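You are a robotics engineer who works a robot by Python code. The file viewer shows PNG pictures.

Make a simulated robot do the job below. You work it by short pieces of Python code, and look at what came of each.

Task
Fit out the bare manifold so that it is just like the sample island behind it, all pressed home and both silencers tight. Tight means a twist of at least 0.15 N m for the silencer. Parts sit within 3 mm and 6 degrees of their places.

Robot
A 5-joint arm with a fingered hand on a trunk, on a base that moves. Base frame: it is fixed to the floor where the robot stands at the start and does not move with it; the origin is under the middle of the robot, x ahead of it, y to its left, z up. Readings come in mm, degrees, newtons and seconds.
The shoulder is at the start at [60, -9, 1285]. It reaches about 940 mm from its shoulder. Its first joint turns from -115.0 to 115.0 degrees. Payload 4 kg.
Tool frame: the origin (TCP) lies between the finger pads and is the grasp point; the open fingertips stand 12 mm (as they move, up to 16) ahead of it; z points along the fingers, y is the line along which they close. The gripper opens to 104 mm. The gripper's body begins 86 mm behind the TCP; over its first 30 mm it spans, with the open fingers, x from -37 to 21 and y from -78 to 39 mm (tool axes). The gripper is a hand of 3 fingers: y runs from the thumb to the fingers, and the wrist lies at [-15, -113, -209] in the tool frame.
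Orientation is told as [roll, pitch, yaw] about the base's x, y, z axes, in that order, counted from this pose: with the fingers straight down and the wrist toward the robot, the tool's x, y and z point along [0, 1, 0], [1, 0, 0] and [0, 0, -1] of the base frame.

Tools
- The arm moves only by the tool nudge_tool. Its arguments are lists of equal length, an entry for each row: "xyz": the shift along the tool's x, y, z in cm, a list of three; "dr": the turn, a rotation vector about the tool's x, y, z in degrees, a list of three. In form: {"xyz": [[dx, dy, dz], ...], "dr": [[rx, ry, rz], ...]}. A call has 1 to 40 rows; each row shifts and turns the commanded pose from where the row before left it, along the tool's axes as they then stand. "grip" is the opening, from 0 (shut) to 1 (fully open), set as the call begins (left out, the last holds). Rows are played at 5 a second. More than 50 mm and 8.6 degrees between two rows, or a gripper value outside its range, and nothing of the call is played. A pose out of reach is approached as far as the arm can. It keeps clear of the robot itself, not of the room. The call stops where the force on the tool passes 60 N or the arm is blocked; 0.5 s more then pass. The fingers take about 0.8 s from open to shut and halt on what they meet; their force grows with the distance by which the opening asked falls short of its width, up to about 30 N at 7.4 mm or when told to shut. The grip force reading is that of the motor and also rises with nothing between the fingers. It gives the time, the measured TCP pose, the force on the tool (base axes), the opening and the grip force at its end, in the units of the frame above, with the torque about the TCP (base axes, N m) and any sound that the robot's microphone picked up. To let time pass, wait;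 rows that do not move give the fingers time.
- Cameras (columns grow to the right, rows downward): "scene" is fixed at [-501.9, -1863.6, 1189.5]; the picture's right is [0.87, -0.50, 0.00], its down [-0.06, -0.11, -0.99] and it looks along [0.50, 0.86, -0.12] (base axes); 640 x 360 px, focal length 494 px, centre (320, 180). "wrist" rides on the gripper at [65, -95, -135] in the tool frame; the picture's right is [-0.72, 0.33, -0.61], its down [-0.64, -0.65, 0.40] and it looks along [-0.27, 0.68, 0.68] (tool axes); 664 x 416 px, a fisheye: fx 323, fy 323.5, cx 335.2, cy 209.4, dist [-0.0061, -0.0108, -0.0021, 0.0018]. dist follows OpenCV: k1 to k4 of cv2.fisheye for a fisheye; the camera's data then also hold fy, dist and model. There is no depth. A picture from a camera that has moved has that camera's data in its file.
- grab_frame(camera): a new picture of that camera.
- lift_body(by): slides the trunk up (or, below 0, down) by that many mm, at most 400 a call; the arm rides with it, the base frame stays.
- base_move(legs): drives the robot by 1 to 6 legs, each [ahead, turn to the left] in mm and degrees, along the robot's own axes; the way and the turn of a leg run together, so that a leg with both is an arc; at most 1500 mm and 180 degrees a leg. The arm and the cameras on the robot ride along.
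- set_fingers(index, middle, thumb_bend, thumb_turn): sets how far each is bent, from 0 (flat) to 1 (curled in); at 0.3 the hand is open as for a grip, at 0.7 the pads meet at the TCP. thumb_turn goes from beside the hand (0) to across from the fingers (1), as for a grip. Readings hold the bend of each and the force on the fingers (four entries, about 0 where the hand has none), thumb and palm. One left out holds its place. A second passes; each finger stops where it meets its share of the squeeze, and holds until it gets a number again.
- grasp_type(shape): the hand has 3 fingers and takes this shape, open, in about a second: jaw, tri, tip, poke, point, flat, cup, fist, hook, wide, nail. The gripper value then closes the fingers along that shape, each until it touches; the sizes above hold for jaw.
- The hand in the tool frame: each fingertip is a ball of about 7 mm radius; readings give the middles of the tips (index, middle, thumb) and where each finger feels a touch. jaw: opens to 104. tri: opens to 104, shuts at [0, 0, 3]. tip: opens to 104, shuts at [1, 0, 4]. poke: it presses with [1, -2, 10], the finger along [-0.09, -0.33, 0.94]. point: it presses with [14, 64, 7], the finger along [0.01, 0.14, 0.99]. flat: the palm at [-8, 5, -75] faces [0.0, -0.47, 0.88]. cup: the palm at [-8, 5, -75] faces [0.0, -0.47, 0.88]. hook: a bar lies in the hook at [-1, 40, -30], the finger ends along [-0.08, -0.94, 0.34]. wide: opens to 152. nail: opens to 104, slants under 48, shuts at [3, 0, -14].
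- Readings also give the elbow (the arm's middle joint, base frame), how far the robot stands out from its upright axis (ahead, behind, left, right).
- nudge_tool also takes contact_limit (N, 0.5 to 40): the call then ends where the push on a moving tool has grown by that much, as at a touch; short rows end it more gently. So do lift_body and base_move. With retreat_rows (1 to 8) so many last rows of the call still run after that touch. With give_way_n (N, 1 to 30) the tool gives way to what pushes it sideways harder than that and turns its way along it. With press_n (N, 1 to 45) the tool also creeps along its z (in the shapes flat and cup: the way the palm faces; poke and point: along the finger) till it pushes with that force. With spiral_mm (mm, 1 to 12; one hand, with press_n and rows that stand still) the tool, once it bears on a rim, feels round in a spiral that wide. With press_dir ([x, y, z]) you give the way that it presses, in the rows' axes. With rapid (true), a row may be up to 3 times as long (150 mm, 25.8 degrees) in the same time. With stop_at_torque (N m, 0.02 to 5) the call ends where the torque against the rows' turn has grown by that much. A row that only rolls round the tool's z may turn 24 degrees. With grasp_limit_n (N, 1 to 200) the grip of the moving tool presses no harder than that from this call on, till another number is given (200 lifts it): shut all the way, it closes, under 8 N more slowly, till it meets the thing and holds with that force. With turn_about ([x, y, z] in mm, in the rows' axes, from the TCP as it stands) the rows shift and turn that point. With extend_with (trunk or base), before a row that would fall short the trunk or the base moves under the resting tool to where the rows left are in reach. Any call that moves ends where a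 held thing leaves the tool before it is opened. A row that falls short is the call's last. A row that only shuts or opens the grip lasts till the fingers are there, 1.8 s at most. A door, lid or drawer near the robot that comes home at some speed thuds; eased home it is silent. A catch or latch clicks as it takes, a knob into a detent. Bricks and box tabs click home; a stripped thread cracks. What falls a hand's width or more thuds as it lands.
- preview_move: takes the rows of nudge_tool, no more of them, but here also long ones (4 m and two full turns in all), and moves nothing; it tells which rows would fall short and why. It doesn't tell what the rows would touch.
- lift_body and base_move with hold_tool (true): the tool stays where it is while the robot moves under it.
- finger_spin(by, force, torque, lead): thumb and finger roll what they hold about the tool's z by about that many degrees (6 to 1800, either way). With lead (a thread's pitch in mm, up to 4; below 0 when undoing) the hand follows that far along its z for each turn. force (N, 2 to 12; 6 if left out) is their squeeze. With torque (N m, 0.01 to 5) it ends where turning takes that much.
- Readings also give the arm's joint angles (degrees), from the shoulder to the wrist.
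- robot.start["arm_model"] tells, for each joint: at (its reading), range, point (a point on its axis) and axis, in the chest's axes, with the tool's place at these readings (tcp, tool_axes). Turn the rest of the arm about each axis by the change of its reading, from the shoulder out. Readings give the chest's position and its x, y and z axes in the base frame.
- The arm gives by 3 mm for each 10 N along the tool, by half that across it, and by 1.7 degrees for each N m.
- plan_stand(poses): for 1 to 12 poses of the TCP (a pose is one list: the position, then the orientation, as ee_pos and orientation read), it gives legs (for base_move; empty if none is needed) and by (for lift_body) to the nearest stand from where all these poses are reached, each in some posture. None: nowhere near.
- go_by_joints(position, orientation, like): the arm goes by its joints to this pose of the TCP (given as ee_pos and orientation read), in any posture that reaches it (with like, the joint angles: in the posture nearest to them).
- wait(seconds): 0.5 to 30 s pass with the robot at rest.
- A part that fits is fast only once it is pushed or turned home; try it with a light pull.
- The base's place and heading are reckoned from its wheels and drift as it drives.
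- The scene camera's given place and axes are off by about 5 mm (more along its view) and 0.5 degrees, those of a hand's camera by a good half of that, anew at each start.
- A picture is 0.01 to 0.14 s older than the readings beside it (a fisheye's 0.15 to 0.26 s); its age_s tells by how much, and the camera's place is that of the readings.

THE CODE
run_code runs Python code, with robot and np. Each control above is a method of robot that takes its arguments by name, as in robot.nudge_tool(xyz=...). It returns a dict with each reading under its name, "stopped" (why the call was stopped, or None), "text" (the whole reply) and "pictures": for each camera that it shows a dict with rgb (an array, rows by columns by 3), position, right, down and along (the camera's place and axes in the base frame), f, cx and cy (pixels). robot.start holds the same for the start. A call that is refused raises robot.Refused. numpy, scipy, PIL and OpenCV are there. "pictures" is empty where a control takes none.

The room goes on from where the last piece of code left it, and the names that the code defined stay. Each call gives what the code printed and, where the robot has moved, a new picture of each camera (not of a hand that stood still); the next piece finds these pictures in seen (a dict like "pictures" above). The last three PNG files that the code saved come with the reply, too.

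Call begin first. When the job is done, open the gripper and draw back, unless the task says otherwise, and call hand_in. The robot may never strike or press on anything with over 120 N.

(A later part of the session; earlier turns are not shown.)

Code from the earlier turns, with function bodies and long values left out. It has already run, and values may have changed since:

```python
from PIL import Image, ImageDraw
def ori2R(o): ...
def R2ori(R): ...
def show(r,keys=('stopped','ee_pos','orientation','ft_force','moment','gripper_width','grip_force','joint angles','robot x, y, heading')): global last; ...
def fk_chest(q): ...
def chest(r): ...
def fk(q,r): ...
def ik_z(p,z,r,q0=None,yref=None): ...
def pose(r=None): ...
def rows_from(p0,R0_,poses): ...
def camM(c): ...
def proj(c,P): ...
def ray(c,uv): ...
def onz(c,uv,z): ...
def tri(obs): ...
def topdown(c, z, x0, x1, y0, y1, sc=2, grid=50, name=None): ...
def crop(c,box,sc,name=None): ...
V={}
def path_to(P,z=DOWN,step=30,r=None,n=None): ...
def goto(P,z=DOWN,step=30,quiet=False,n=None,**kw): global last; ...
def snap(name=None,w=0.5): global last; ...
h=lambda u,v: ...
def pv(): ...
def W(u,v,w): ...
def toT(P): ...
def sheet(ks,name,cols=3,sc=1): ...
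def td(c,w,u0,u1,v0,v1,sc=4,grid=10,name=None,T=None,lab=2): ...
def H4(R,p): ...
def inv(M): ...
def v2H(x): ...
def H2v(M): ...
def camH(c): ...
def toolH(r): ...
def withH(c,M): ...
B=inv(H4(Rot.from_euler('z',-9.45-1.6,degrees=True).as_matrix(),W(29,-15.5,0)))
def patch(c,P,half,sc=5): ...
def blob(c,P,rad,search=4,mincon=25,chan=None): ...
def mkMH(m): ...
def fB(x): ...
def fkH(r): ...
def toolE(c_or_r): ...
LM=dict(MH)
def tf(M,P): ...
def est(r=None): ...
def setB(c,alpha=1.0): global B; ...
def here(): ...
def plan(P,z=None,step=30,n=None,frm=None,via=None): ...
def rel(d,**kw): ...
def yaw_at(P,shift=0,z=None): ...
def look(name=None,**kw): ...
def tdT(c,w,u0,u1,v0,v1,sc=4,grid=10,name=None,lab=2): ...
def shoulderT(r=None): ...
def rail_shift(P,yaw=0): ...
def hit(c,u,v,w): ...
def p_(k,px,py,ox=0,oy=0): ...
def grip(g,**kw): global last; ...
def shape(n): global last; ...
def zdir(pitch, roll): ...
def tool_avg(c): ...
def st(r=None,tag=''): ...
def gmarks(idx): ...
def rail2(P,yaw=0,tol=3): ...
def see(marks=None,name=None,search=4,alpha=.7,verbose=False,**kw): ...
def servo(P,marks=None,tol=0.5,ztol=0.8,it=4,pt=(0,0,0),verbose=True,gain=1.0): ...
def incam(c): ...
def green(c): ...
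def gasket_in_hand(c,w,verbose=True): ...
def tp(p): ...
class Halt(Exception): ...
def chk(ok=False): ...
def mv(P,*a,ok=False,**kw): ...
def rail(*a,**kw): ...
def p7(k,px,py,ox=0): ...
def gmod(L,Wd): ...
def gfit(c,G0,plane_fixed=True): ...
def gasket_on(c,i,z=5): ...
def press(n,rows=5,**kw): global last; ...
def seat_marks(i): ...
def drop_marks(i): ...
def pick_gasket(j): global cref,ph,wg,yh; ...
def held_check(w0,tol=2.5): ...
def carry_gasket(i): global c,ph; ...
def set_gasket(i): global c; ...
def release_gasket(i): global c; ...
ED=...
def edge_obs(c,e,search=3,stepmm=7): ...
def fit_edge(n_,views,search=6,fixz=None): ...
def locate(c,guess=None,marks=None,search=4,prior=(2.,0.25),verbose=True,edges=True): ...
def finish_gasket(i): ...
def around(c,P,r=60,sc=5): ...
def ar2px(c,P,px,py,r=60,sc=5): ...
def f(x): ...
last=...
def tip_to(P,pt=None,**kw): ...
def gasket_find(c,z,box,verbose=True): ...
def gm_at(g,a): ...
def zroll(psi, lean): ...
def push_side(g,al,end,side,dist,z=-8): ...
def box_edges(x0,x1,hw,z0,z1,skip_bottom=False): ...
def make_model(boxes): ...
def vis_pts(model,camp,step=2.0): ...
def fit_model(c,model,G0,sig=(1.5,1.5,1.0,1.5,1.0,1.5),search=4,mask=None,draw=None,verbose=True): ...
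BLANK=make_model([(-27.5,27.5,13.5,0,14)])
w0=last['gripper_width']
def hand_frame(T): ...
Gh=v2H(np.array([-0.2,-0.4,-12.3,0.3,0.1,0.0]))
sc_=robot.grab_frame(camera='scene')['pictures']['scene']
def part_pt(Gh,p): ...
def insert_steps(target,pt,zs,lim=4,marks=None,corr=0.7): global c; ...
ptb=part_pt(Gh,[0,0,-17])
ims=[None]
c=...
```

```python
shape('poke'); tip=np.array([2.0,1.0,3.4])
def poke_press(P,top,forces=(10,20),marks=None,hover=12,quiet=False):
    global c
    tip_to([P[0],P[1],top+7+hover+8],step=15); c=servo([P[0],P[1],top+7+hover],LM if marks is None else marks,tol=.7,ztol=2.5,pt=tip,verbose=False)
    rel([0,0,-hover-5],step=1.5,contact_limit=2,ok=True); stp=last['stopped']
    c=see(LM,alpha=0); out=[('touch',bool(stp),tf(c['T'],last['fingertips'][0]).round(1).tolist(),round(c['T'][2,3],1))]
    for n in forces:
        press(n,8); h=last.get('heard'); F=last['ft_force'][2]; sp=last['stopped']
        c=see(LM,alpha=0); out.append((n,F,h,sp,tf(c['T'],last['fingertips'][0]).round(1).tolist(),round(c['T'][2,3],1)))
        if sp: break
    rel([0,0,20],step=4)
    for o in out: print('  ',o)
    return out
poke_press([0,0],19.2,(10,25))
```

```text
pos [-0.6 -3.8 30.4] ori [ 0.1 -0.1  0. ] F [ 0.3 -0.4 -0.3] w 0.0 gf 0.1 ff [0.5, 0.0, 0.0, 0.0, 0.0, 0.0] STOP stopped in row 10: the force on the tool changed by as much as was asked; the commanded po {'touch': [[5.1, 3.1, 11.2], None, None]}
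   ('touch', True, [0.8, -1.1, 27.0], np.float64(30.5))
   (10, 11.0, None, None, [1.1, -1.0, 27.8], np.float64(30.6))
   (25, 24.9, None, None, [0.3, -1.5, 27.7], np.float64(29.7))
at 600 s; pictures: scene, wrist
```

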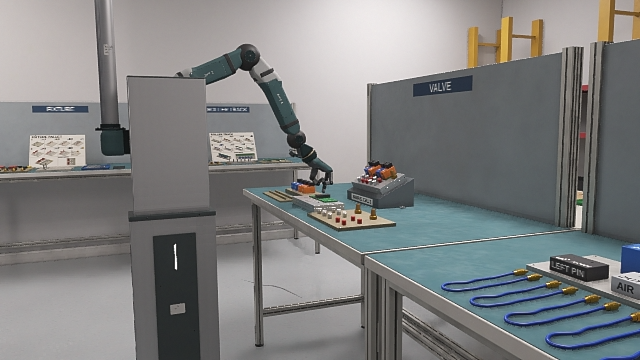

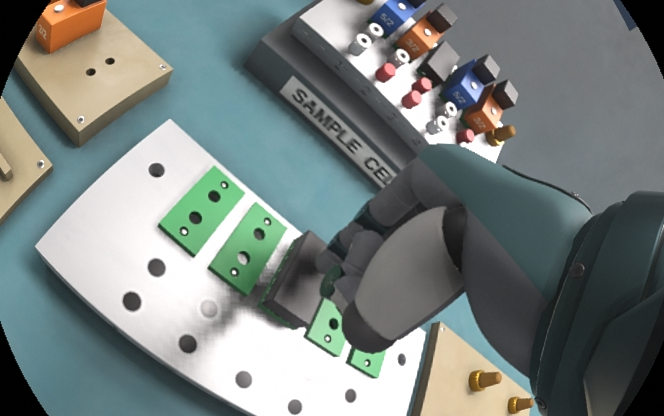

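```python
mv([-20,-30,90]); shape('tip'); grip(0.4)
print(rail([0,-200,60]))
mv([-60,-190,70]); c=see(LM,'t0',search=9,alpha=1,verbose=True)
for k,P in (('t1',[-60,-270,50]),('t2',[30,-290,60]),('t3',[-30,-345,60]),('t4',[40,-385,70])):
    mv(P); c=see(LM,k,alpha=.3,verbose=True)
fit_edge('tB',[V[k] for k in ('t1','t2','t3','t4','h1','h2')],search=14,fixz=-19); fit_edge('tR',[V[k] for k in ('t3','t4','h4','h5','h6')],search=8,fixz=-19)
sheet([tdT(V[k],-19,-140,110,-490,-160,2.8) for k in ('t1','t2','t3','t4')],'a.png',2)
```

```text
-195.0015090921719
loc n 12 edges 5 med 0.03 pos [ -61.41 -187.17   70.84] ori [-0.05 -0.16  1.39] corr [-0.81  1.7   0.21 -0.15 -0.06 -0.15] sd [0.14 0.11 0.2 ]
loc n 4 edges 5 med 0.03 pos [ -57.71 -270.63   50.97] ori [-0.09 -0.1  -7.47] corr [ 0.65  0.56  0.23 -0.11 -0.09  0.05] sd [0.15 0.15 0.44]
loc n 1 edges 3 med 0.03 pos [  28.67 -288.2    60.22] ori [ 0.07 -0.18 -7.98] corr [-0.08  0.28  0.74  0.07  0.01  0.02] sd [0.52 0.3  0.64]
loc n 1 edges 4 med 0.03 pos [ -29.6  -344.12   59.  ] ori [  0.    -0.07 -14.12] corr [0.79 1.25 0.36 0.03 0.13 0.17] sd [0.46 0.29 0.82]
few marks []
tB [ 74.42 -17.45] views 6 n 164 med 0.19
tR [-472.    -25.36] views 5 n 100 med 0.46
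at 614 s; pictures: scene, wrist, a.png
```

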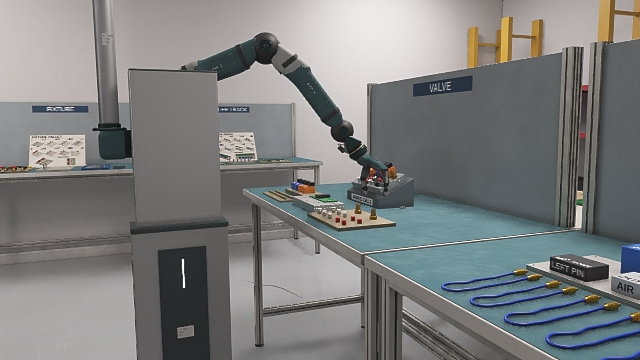

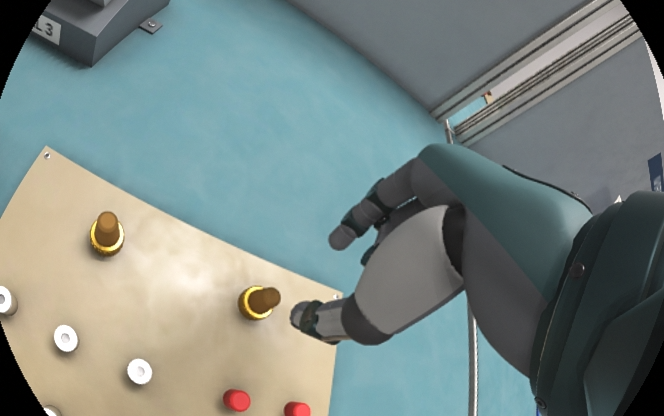

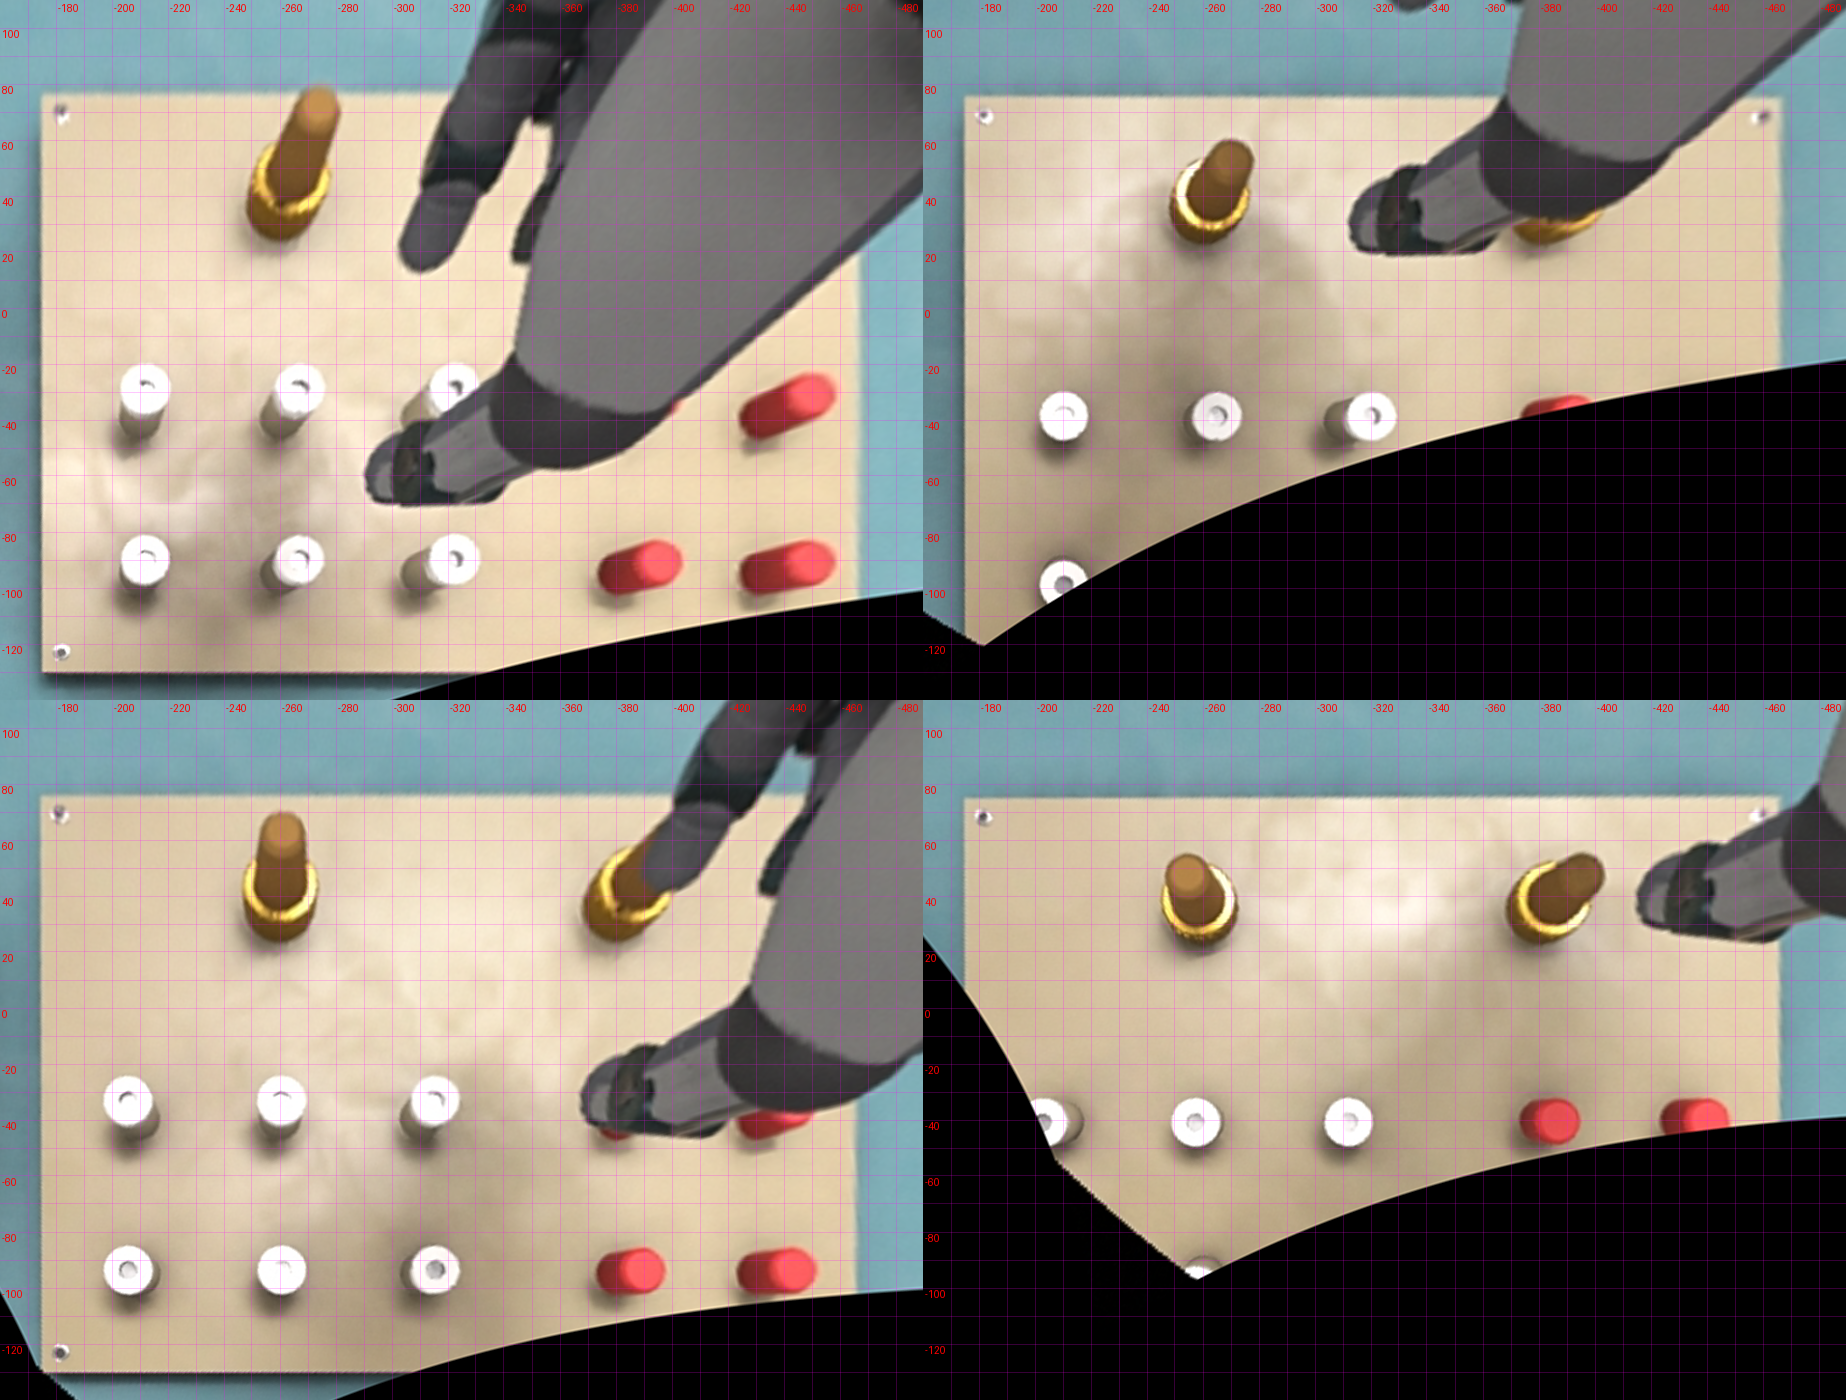

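```python
ED['tB'][1:3]=[75.2,-18.6]; ED['tR'][1:3]=[-465.5,-18.6]; ED['tF'][3]=(-460,-180); ED['tB'][3]=(-460,-180); ED['tL'][3]=(-125,70); ED['tR'][3]=(-125,70)
for n_ in ('tB','tR'):
    print(n_,[(k,np.round(np.median([o[2] for o in ob]),2)) for k in ('t0','t1','t2','t3','t4') for ob in [edge_obs(V[k]['cT'],ED[n_],3)] if len(ob)>2])
def rev_pts(fr,camp,extra=(),step=1.5):
    """fr: list of frusta (z0,r0,z1,r1). returns visible contour points and tangents"""
    P=[];D=[]; az=np.arctan2(camp[1],camp[0]); dh=np.hypot(camp[0],camp[1])
    for z0,r0,z1,r1 in fr:
        for z,r,top in ((z0,r0,False),(z1,r1,True)):
            for a in np.arange(0,2*np.pi,step/r):
                P.append([r*np.cos(a+az),r*np.sin(a+az),z]); D.append([-np.sin(a+az),np.cos(a+az),0])
        k=(r1-r0)/(z1-z0); rc=r0+k*(camp[2]-z0)
        if abs(rc)<dh:
            a=np.arccos(rc/dh)
            for sg in (1,-1):
                for z in np.arange(z0+1,z1-.5,step):
                    r=r0+k*(z-z0); e=np.array([np.cos(az+sg*a),np.sin(az+sg*a)]); P.append([*(r*e),z]); d=np.array([*(k*e),1]); D.append(d/np.linalg.norm(d))
    for z,r in extra:
        for a in np.arange(0,2*np.pi,step/r): P.append([r*np.cos(a),r*np.sin(a),z]); D.append([-np.sin(a),np.cos(a),0])
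    P=np.array(P);D=np.array(D); r_=camp-P; r_/=np.linalg.norm(r_,axis=1,keepdims=True)
    Q=P[:,None]+r_[:,None]*np.arange(.6,60,.6)[None,:,None]; rq=np.hypot(Q[...,0],Q[...,1]); hid=np.zeros(len(P),bool)
    for z0,r0,z1,r1 in fr:
        hid|=((Q[...,2]>z0+.02)&(Q[...,2]<z1-.02)&(rq<r0+(r1-r0)*(Q[...,2]-z0)/(z1-z0)-.08)).any(1)
    return P[~hid],D[~hid]
_vis=vis_pts
def vis_pts(model,camp,step=2.0):
    if isinstance(model,dict): return rev_pts(model['fr'],camp,model.get('extra',()))
    return _vis(model,camp,step)
FIT={'fr':[(0,7.4,17,7.4),(17,7.8,20,7.8)]}
PLUG={'fr':[(0,7.6,17,7.6)]}
SIL={'fr':[(0,12.3,12,12.3),(12,9,35,6.3)]}
TZ=-18.6
ims=[None]
def small(ims,r=50): return [i.crop((400-r*5,400-r*5,400+r*5,400+r*5)) for i in ims[1:]]
for k in ('t1','t3','h4'):
    if k=='h4': V[k]['cT']=V[k]['cT']
    fit_model(V[k]['cT'],FIT,H4(np.eye(3),[-39.5,-260,TZ]),sig=(2,2,.01,.01,.01,.01),draw=ims)
    fit_model(V[k]['cT'],PLUG,H4(np.eye(3),[-95,-380,TZ]),sig=(2,2,.01,.01,.01,.01),draw=ims)
    fit_model(V[k]['cT'],SIL,H4(np.eye(3),[35.5,-260,TZ]),sig=(2,2,.01,.01,.01,.01),draw=ims)
sheet([i.resize((500,500),Image.BICUBIC) for i in small(ims,30)],'a.png',3)
```

```text
tB [('t0', np.float64(0.38)), ('t1', np.float64(0.9)), ('t2', np.float64(-0.06)), ('t3', np.float64(0.34)), ('t4', np.float64(-0.19))]
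tR [('t1', np.float64(0.61)), ('t2', np.float64(0.24)), ('t3', np.float64(-0.2)), ('t4', np.float64(0.14))]
fit [-40.22, -259.8, -18.6, -0.0, -0.0, 0.0] n 87 / 87 med px 0.18 sd [0.1, 0.08, 0.01, 0.01, 0.01, 0.01]
fit [-95.73, -378.57, -18.6, -0.0, 0.0, -0.0] n 67 / 71 med px 0.27 sd [0.11, 0.19, 0.01, 0.01, 0.01, 0.01]
fit [35.53, -259.85, -18.6, -0.0, -0.0, 0.0] n 155 / 159 med px 0.29 sd [0.11, 0.08, 0.01, 0.01, 0.01, 0.01]
fit [-39.98, -259.98, -18.6, -0.0, -0.0, 0.0] n 78 / 81 med px 0.21 sd [0.09, 0.07, 0.01, 0.01, 0.01, 0.01]
fit [-95.13, -378.81, -18.6, -0.0, 0.0, -0.0] n 71 / 71 med px 0.25 sd [0.08, 0.15, 0.01, 0.01, 0.01, 0.01]
fit [35.34, -259.78, -18.6, -0.0, 0.0, -0.0] n 156 / 160 med px 0.31 sd [0.09, 0.06, 0.01, 0.01, 0.01, 0.01]
fit [-40.13, -262.25, -18.6, 0.0, -0.0, -0.0] n 94 / 94 med px 0.28 sd [0.14, 0.08, 0.01, 0.01, 0.01, 0.01]
fit [-96.47, -381.64, -18.6, -0.0, -0.0, -0.0] n 70 / 71 med px 0.21 sd [0.13, 0.12, 0.01, 0.01, 0.01, 0.01]
fit [34.66, -262.3, -18.6, -0.0, -0.0, -0.0] n 157 / 159 med px 0.34 sd [0.14, 0.08, 0.01, 0.01, 0.01, 0.01]
at 614 s; pictures: a.png
```

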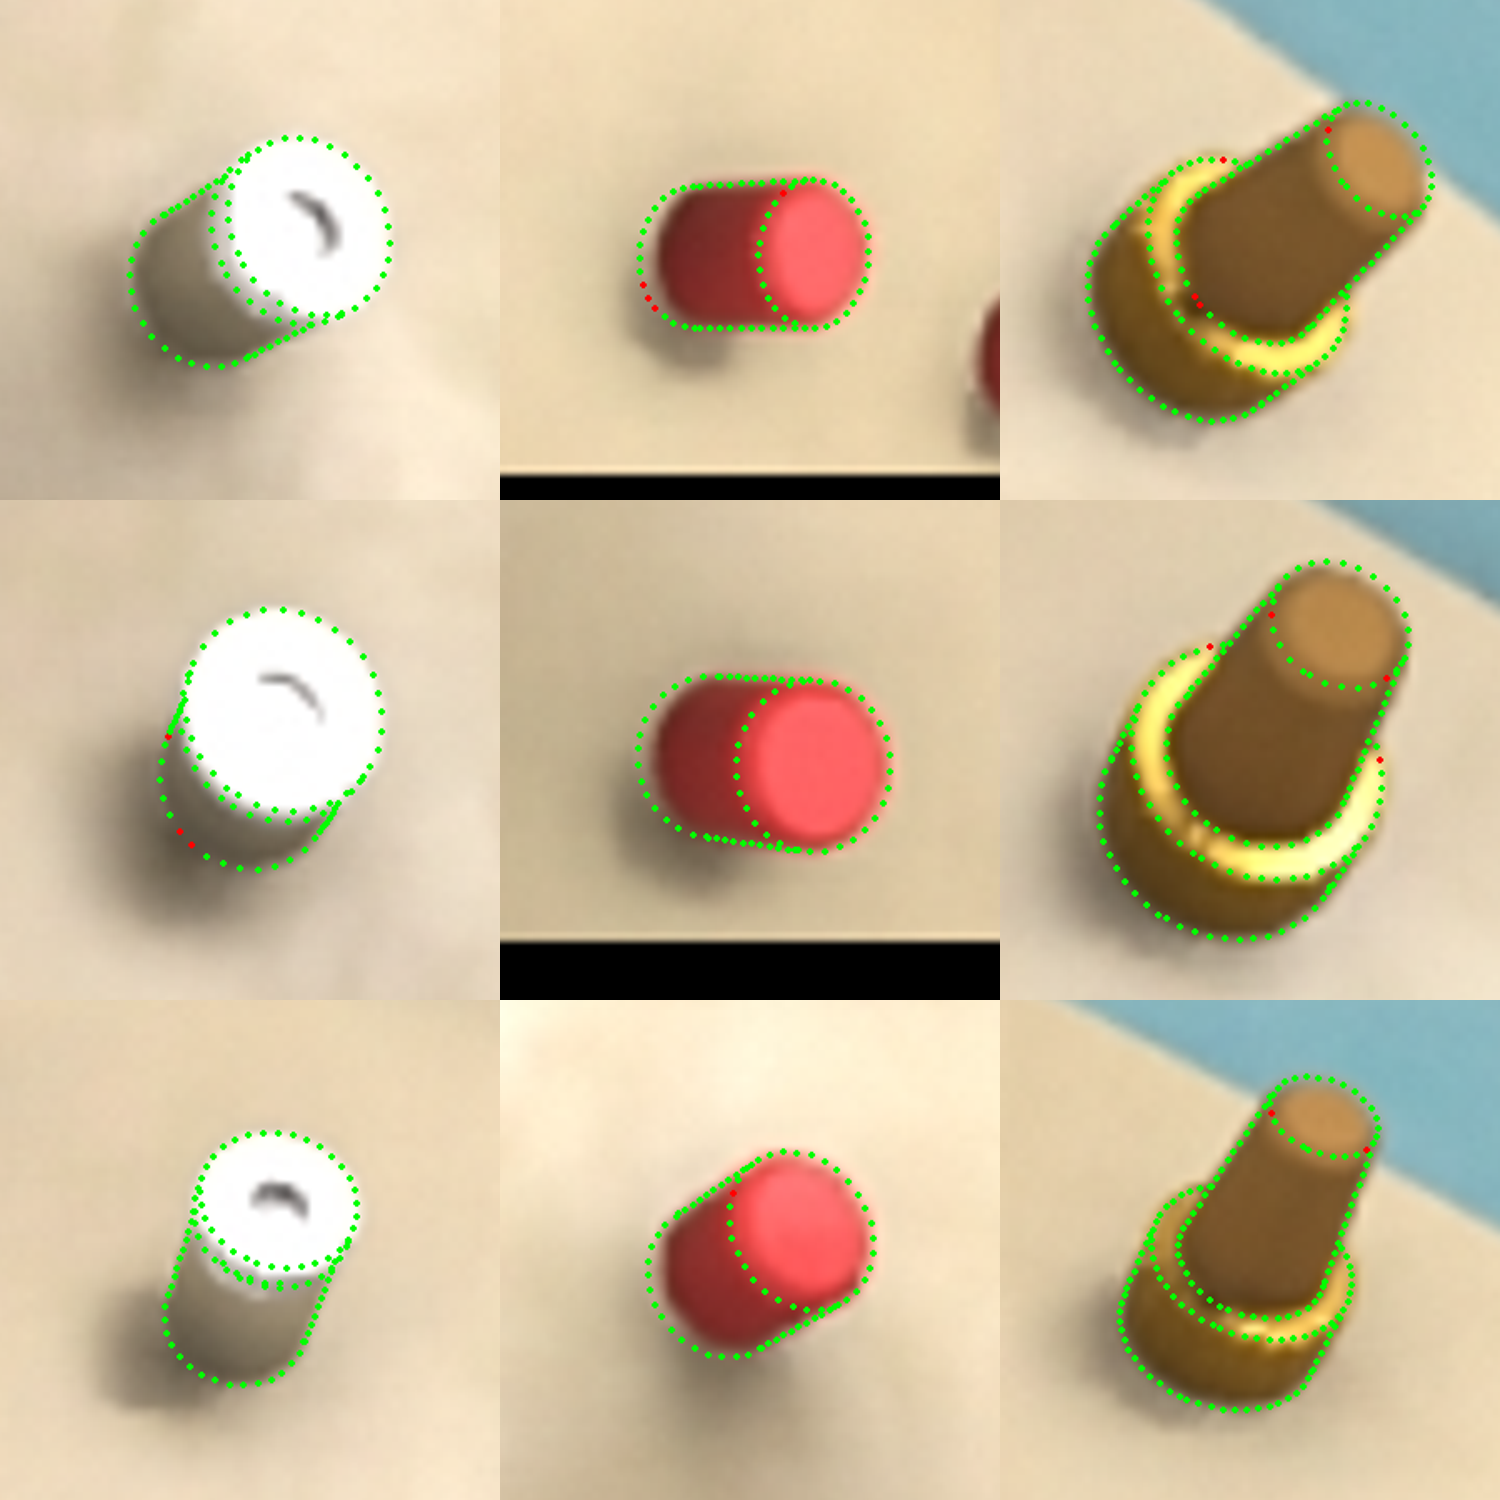

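```python
EU=list(ED)
PLUG={'fr':[(0.6,7.5,15,7.5)]}; FIT={'fr':[(0,7.3,17.5,7.3),(17.5,7.7,19.7,7.7)]}; SIL={'fr':[(0.3,12.2,11.6,12.2),(11.6,9,34,6.2)]}
def part_at(c,model,P,draw=None,verbose=False,sig=1.5):
    G=fit_model(c['cT'],model,H4(np.eye(3),P),sig=(sig,sig,.01,.01,.01,.01),draw=draw,verbose=verbose); return G[:3,3]
def pinch_mid():
    ft=np.array(last['fingertips']); return (ft[0]+ft[2])/2
grip(0.23); print(last['fingertips']); grip(0.36); print(last['fingertips'])
SP=[np.array([35.3,-259.9,TZ]),np.array([35.3,-380,TZ])]
mid=np.array([0.3,-0.6,3.5])
mv([35,-262,45]); c=see(LM,verbose=True); print(part_at(c,SIL,SP[0]))
c=servo(SP[0]+[0,0,22],LM,tol=.8,ztol=2,pt=mid)
rel([0,0,TZ+9.3-tf(c['T'],mid)[2]],step=3,contact_limit=3)
c=servo(SP[0]+[0,0,8.6],LM,tol=.6,ztol=.5,pt=mid,gain=.8)
ims=[None]; Pp=part_at(c,SIL,SP[0],draw=ims,verbose=True)
Gh=inv(hand_frame(c['T']))@H4(np.eye(3),Pp)
grip(0.15,grasp_limit_n=6); st(); chk(); print(last['fingertips'])
c=see(LM); Gh1=fit_model(incam(c),SIL,Gh,sig=(1,1,.3,1,1,.01),draw=ims)
sheet(ims[1:],'a.png',2)
```

```text
[[-0.5, 15.9, 2.4], [-9.2, -4.3, -46.9], [0.2, -18.3, 2.8]]
[[0.2, 26.4, 3.9], [-9.2, -4.3, -46.9], [0.1, -27.5, 2.8]]
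loc n 1 edges 4 med 0.02 pos [  35.04 -259.43   47.15] ori [ 0.07 -0.04 -5.4 ] corr [-0.6   1.45 -0.41 -0.04 -0.04 -0.06] sd [0.37 0.14 0.43]
[  35.07417644 -260.19706011  -18.59979574]
  servo n 1 err [  0.77  -0.71 -40.24] ori [ 0.07 -0.05 -5.42]
  servo n 1 err [-0.29  2.02  2.15] ori [-0.08  0.09 -5.52]
  servo n 1 err [0.03 0.72 0.18] ori [-0.04  0.1  -5.48]
  servo n 1 err [-1.25 -0.06 -1.74] ori [-0.    0.13 -5.45]
  servo n 1 err [-0.37 -0.34  0.11] ori [ 0.    0.16 -5.45]
fit [35.01, -259.96, -18.6, 0.0, -0.0, 0.0] n 140 / 155 med px 0.47 sd [0.07, 0.07, 0.01, 0.01, 0.01, 0.01]
 pos [  36.3 -259.7   -5.9] ori [ 0.1  0.  -5.4] F [ 0.1 -0.   1.9] w 20.5 gf 4.6 ff [2.2, 0.0, 0.1, 0.0, 2.5, 0.0]  {'touch': [[2.2, 14.8, 8.5], None, [1.3, -19.3, 8.1]]}
[[1.0, 16.0, 3.5], [-9.2, -4.3, -46.9], [0.2, -20.9, 2.6]]
fit [-1.48, 0.08, -11.87, 0.78, -0.76, 5.45] n 127 / 155 med px 0.47 sd [0.2, 0.16, 0.27, 0.42, 0.46, 0.01]
at 626 s; pictures: scene, wrist, a.png
```

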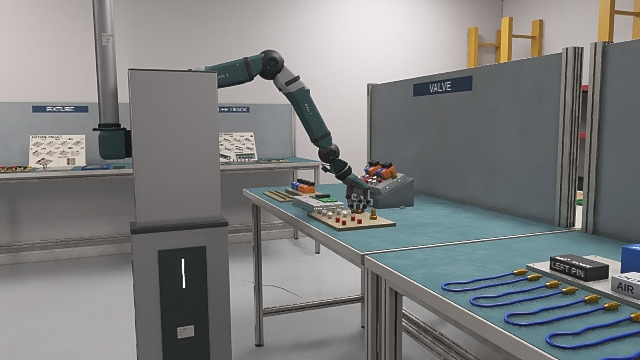

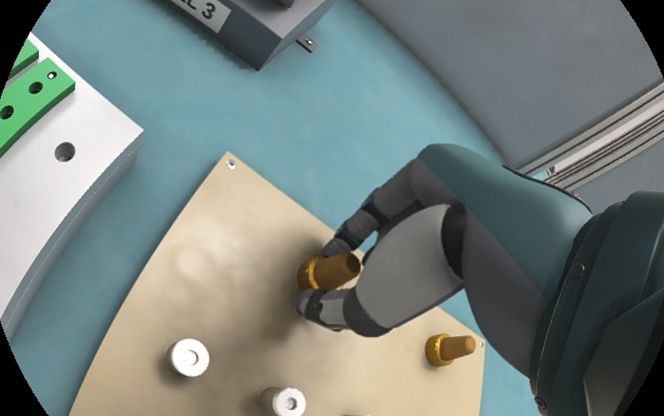

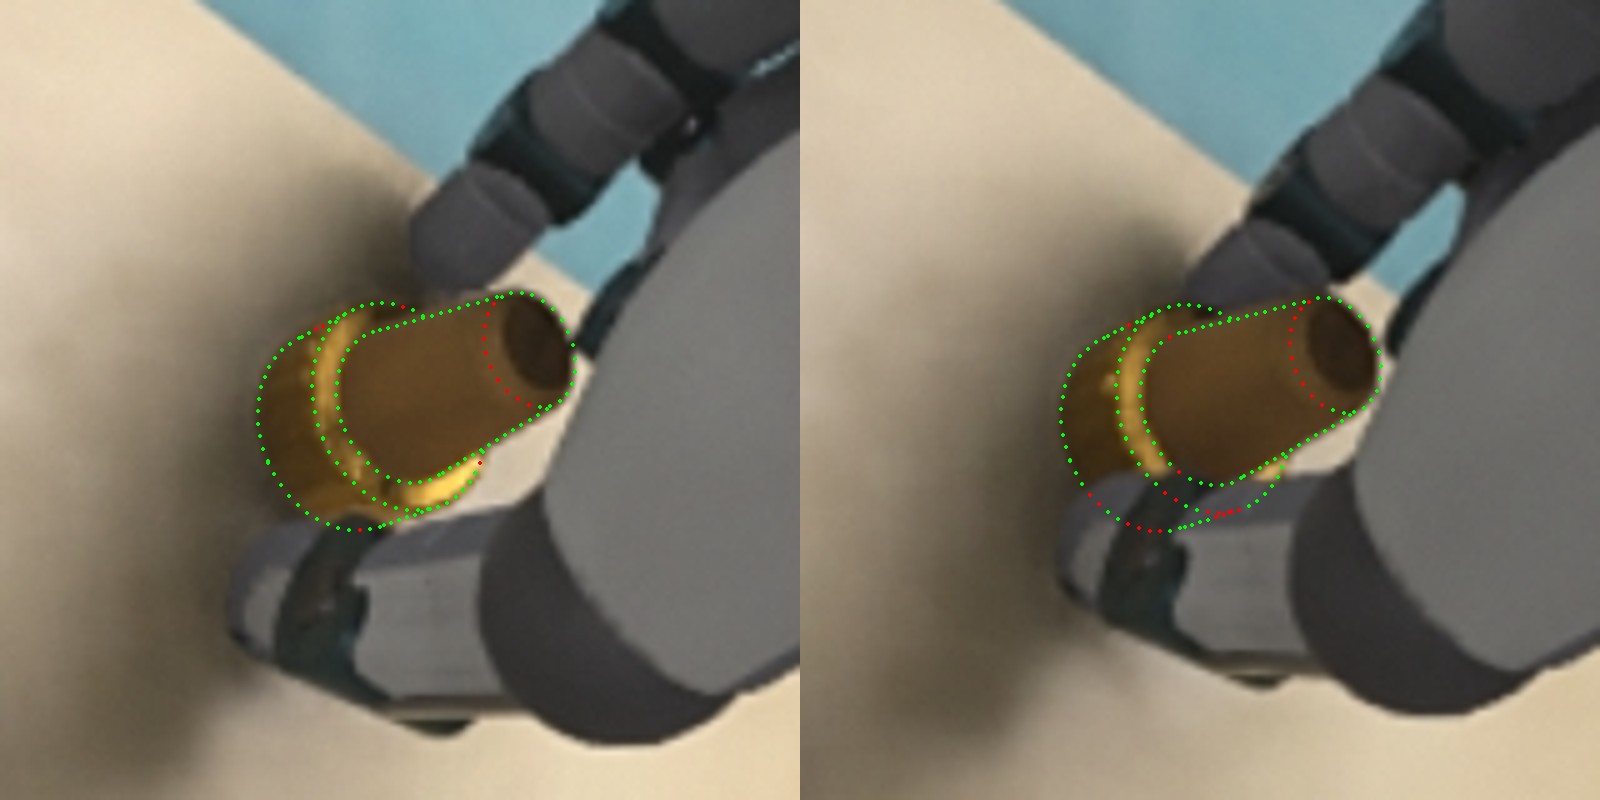

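```python
rel([0,0,3],step=1,ok=True); st(); c=see(LM); Gh1=fit_model(incam(c),SIL,Gh,sig=(1,1,1,1,1,.01))
for i in range(6):
    last=robot.nudge_tool(xyz=[[0,0,0.03*(1 if (k//2)%2 else -1)] for k in range(40)],dr=[[0,0,0]]*40,contact_limit=4)
    st(); print('   ',last['fingertips'][0],last['fingertips'][2])
    if last['stopped']: break
ims=[None]; c=see(LM); Gh2=fit_model(incam(c),SIL,Gh1,sig=(1,1,1,1,1,.01),draw=ims); ims[1].save('a.png')
```

```text
pos [  35.4 -261.2   -4.1] ori [ 0.  -0.1 -5.4] F [ 1.2 -0.5 -1.3] w 20.6 gf 6.0 ff [6.2, 0.1, 0.0, 0.0, 4.8, 0.0]  {'touch': [[0.8, 10.9, 3.3], None, [0.5, -14.0, 3.0]]}
fit [-1.72, 0.47, -10.8, -0.2, -1.53, 5.45] n 128 / 155 med px 0.45 sd [0.27, 0.22, 0.47, 0.42, 0.45, 0.01]
 pos [  36.  -260.9   -4.1] ori [ 0.   0.  -5.5] F [-0.1 -0.  -0.6] w 20.9 gf 5.6 ff [5.7, 0.1, 0.1, 0.0, 5.6, 0.1]  {'touch': [[0.7, 10.3, 4.3], None, [-0.7, -13.8, 2.8]]}
    [0.1, 14.7, 5.0] [0.6, -20.5, 3.9]
 pos [  36.5 -260.    -4.4] ori [ 0.   0.  -5.5] F [-0.5 -0.1 -0.6] w 19.0 gf 6.1 ff [5.6, 0.0, 0.2, 0.1, 5.5, 0.0]  {'touch': [[0.3, 10.1, 4.1], None, [-0.7, -14.3, 2.5]]}
    [0.1, 14.7, 5.0] [-0.4, -19.5, 3.2]
 pos [  37.  -260.6   -3.8] ori [ 0.   0.  -5.5] F [ 0.5 -0.3 -0.2] w 17.8 gf 5.8 ff [5.4, 0.0, 0.0, 0.0, 5.4, 0.0]  {'touch': [[-0.1, 10.0, 3.7], None, [-1.8, -13.7, 3.1]]}
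    [0.1, 14.7, 5.0] [-0.4, -19.5, 3.2]
 pos [  36.2 -260.2   -4. ] ori [ 0.  -0.1 -5.5] F [ 1.9  0.4 -0.4] w 18.7 gf 5.8 ff [6.7, 0.1, 0.0, 0.0, 5.3, 0.0]  {'touch': [[-0.8, 10.8, 4.6], None, [0.7, -13.7, 2.7]]}
    [0.1, 14.7, 5.0] [-0.4, -19.5, 3.2]
 pos [  36.4 -260.1   -3.5] ori [ 0.   0.  -5.5] F [ 0.4 -0.5 -0.9] w 19.9 gf 6.2 ff [5.3, 0.0, 0.0, 0.0, 5.2, 0.0]  {'touch': [[0.3, 10.0, 3.9], None, [-0.5, -14.0, 2.8]]}
    [0.1, 14.7, 5.0] [-0.4, -19.5, 3.2]
 pos [  35.6 -259.4   -4.6] ori [ 0.1 -0.1 -5.5] F [ 1.3 -1.4 -0.4] w 20.9 gf 5.7 ff [6.0, 0.0, 0.0, 0.0, 4.7, 0.0]  {'touch': [[-0.4, 9.7, 4.3], None, [0.7, -15.9, 2.5]]}
    [0.1, 14.7, 5.0] [-0.4, -19.5, 3.2]
fit [-2.22, 0.68, -10.33, -0.75, -2.91, 5.44] n 127 / 156 med px 0.42 sd [0.26, 0.22, 0.48, 0.4, 0.43, 0.01]
at 678 s; pictures: scene, wrist, a.png
```

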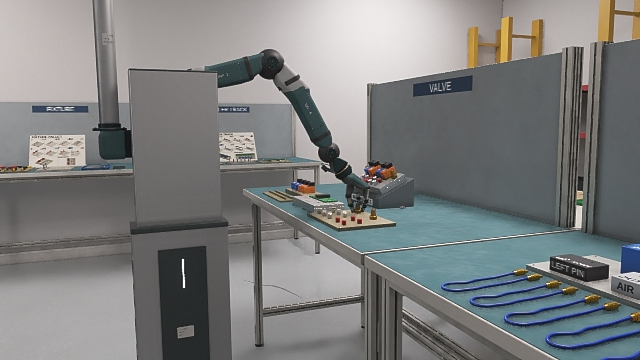

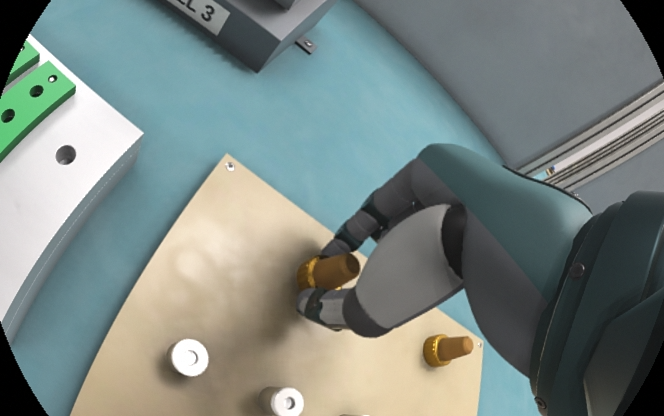

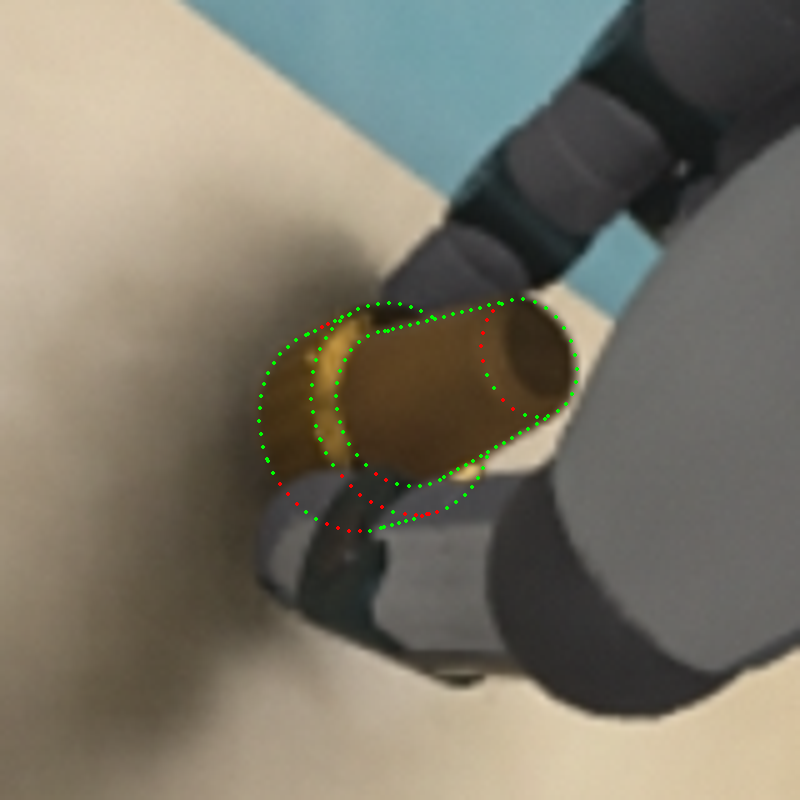

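```python
rel([0,0,-2.2],step=1,contact_limit=2,ok=True); grip(0.33); st()
c=see(LM); Pp=part_at(c,SIL,SP[0],verbose=True)
mid=np.array([0.0,-1.5,3.5])
c=servo([Pp[0],Pp[1],-8.6],LM,tol=.6,ztol=.4,pt=mid,gain=.8)
Pp=part_at(c,SIL,[Pp[0],Pp[1],-18.0],verbose=True)
Gh=inv(hand_frame(c['T']))@H4(np.eye(3),Pp); print(H2v(Gh).round(2))
grip(0.15,grasp_limit_n=6); st(); chk(); print(last['fingertips'])
ims=[None]
c=see(LM); Gh1=fit_model(incam(c),SIL,Gh,sig=(1,1,.3,1,1,.01),draw=ims)
rel([0,0,12],step=1.5,contact_limit=4); st()
rel([0,0,20],step=4); w0=last['gripper_width']
c=see(LM); Gh2=fit_model(incam(c),SIL,Gh1,sig=(1,1,.3,2,2,.01),draw=ims)
sheet(ims[1:],'a.png',2)
```

```text
pos [  37.4 -260.    -4.9] ori [ 0.   0.  -5.4] F [0.2 0.  0.1] w 35.7 gf 0.0 ff [0.1, 0.0, 0.0, 0.1, 0.1, 0.0]  
fit [34.56, -259.71, -18.6, 0.0, -0.0, 0.0] n 137 / 155 med px 0.52 sd [0.08, 0.07, 0.01, 0.01, 0.01, 0.01]
  servo n 1 err [-0.04  0.11  0.74] ori [ 0.01  0.08 -5.45]
  servo n 1 err [ 0.44 -0.18 -0.18] ori [ 0.03  0.08 -5.43]
fit [34.24, -259.34, -18.0, 0.0, -0.0, 0.0] n 132 / 155 med px 0.51 sd [0.08, 0.07, 0.01, 0.01, 0.01, 0.01]
[ -1.38   0.19 -13.08  -0.04  -0.08   5.43]
 pos [  35.3 -259.5   -4.9] ori [ 0.1 -0.1 -5.4] F [-0.1  0.   0.1] w 21.2 gf 6.2 ff [5.1, 0.0, 0.1, 0.0, 5.4, 0.0]  {'touch': [[0.0, 12.4, 4.3], None, [-0.3, -12.8, 3.0]]}
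[[0.4, 16.4, 3.8], [-7.8, -3.4, -51.6], [0.1, -18.1, 3.4]]
fit [-0.52, 0.14, -12.9, 0.24, -0.51, 5.43] n 127 / 155 med px 0.5 sd [0.22, 0.16, 0.27, 0.4, 0.51, 0.01]
 pos [  36.1 -260.5    6.4] ori [ 0.  -0.1 -5.4] F [ 0.5 -0.1 -0.6] w 20.7 gf 5.8 ff [5.2, 0.0, 0.1, 0.0, 5.3, 0.0]  {'touch': [[-0.4, 12.6, 3.8], None, [-0.3, -12.1, 3.8]]}
fit [0.43, 0.95, -12.73, 0.89, -1.81, 5.43] n 129 / 155 med px 0.44 sd [0.2, 0.16, 0.27, 0.44, 0.46, 0.01]
at 688 s; pictures: scene, wrist, a.png
```

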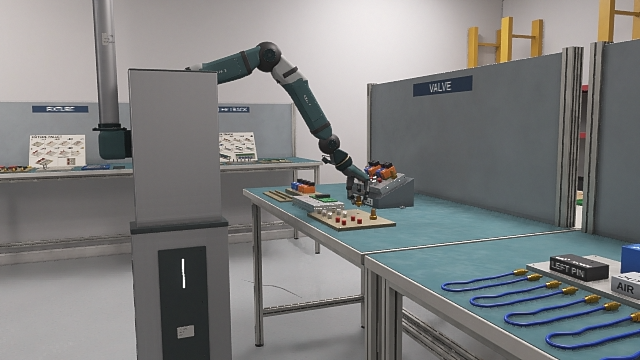

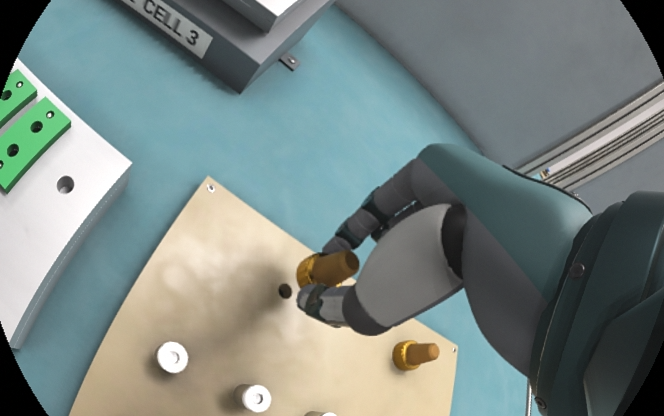

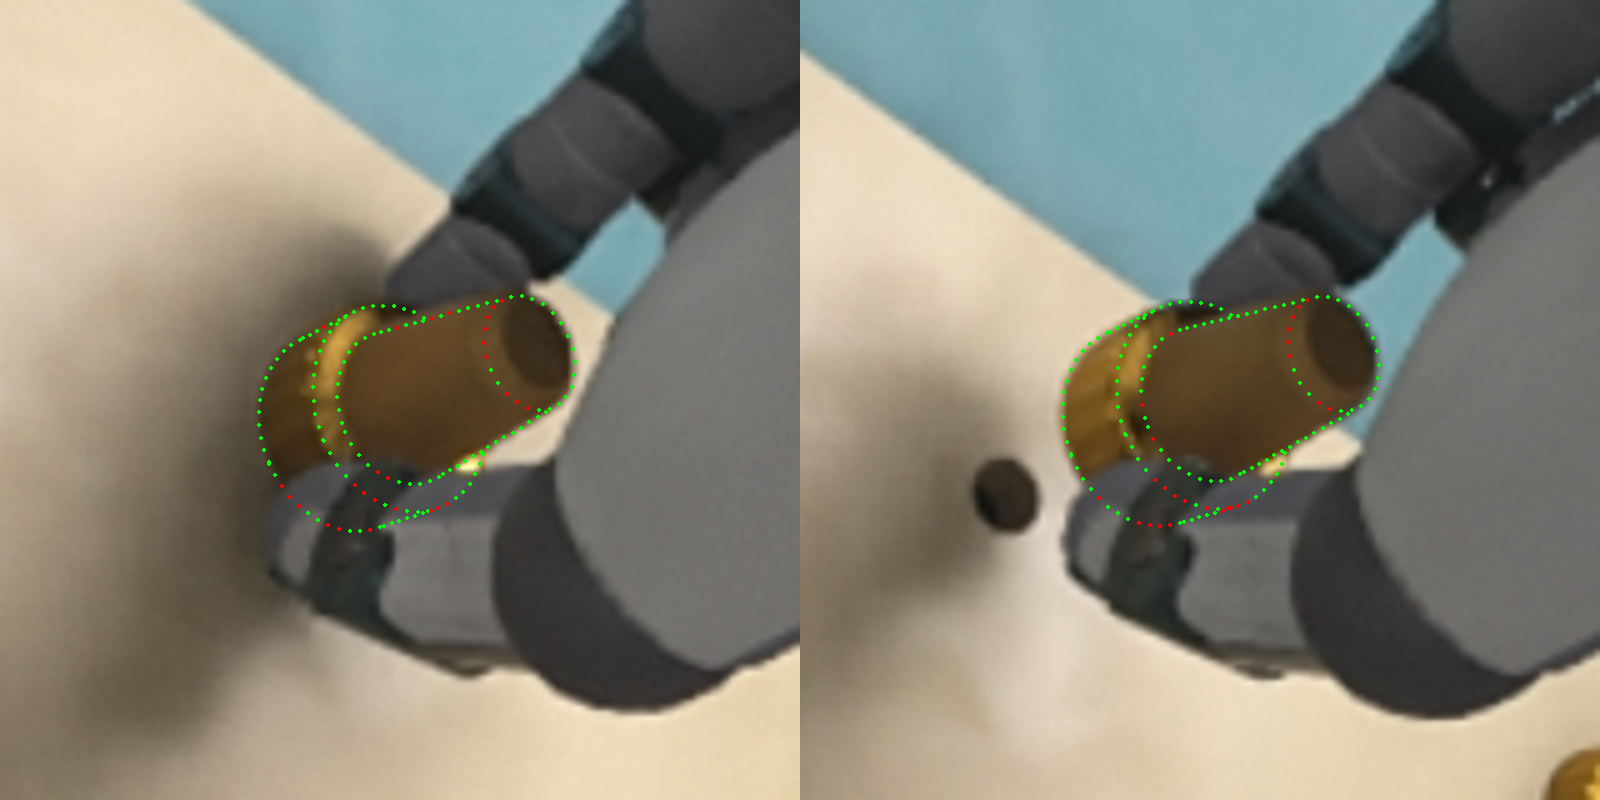

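```python
mv([-0.2,-113.2,32],via=[[35,-260,34]],step=15); held_check(w0)
c=see(LM,alpha=1,verbose=True)
ims=[None]; Gh3=fit_model(incam(c),SIL,Gh2,sig=(1,1,.2,2,2,.01),draw=ims)
Gs=v2H((H2v(Gh2)+H2v(Gh3))/2); pts_=part_pt(Gs,[0,0,-7]); print(pts_)
c=servo([-0.1,-112.7,4],LM,tol=.35,ztol=1.2,pt=pts_,it=6,gain=.8)
print(insert_steps([-0.1,-112.7],pts_,[1,-1,-3,-5],lim=2.0))
fit_model(incam(c),SIL,Gh3,sig=(1,1,1,2,2,.01),draw=ims)
sheet(ims[1:],'a.png',2)
```

```text
loc n 10 edges 7 med 0.04 pos [  -1.12 -112.32   32.81] ori [-0.04 -0.01  8.31] corr [-1.42 -0.04  0.28  0.06  0.    0.29] sd [0.09 0.05 0.08]
fit [0.22, 0.66, -12.69, 0.42, -2.72, 5.42] n 124 / 155 med px 0.39 sd [0.18, 0.15, 0.19, 0.41, 0.46, 0.01]
[ 0.89827088  0.60085186 19.702697  ]
  servo n 10 err [ 0.51 -1.29 -9.11] ori [-0.04 -0.    8.31]
  servo n 10 err [-0.61 -1.19 -0.83] ori [-0.05 -0.01  8.31]
  servo n 10 err [ 0.64 -0.11 -0.52] ori [-0.08 -0.02  8.28]
  servo n 10 err [ 0.63 -0.15 -0.47] ori [-0.08 -0.    8.29]
  servo n 10 err [-0.36  0.26 -0.14] ori [-0.11 -0.    8.26]
  servo n 10 err [ 0.37 -0.09  0.1 ] ori [-0.09 -0.02  8.27]
  servo n 10 err [ 0.18 -0.12 -0.47] ori [-0.08  0.01  8.29]
 pos [  -0.6 -113.6   20.7] ori [-0.2  0.   8.3] F [-0.2 -0.  -0.9] w 20.0 gf 6.0 ff [5.6, 0.1, 0.1, 0.1, 5.5, 0.1]  {'touch': [[-0.1, 12.1, 4.1], None, [0.4, -12.3, 3.6]]}
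  pt [  -0.29 -112.55    0.21] [-0.08 -0.01  8.28] F [ 0.2  0.2 -0.4]
 pos [  -0.7 -114.1   19.2] ori [-0.2  0.1  8.3] F [-1.   3.1 -1.5] w 21.0 gf 6.3 ff [5.0, 0.0, 0.0, 0.1, 5.7, 0.0] STOP stopped in row 2: the force on the tool changed by as much as was asked; the commanded pos {'touch': [[1.5, 11.6, 3.9], None, [0.6, -12.0, 3.0]]}
  pt [ 3.0000e-02 -1.1308e+02 -5.9000e-01] [-0.13  0.03  8.26] F [-0.7  3.  -1.4]
False
fit [-0.01, 1.68, -11.98, -0.71, -3.39, 5.39] n 125 / 156 med px 0.37 sd [0.27, 0.22, 0.5, 0.4, 0.41, 0.01]
at 701 s; pictures: scene, wrist, a.png
```

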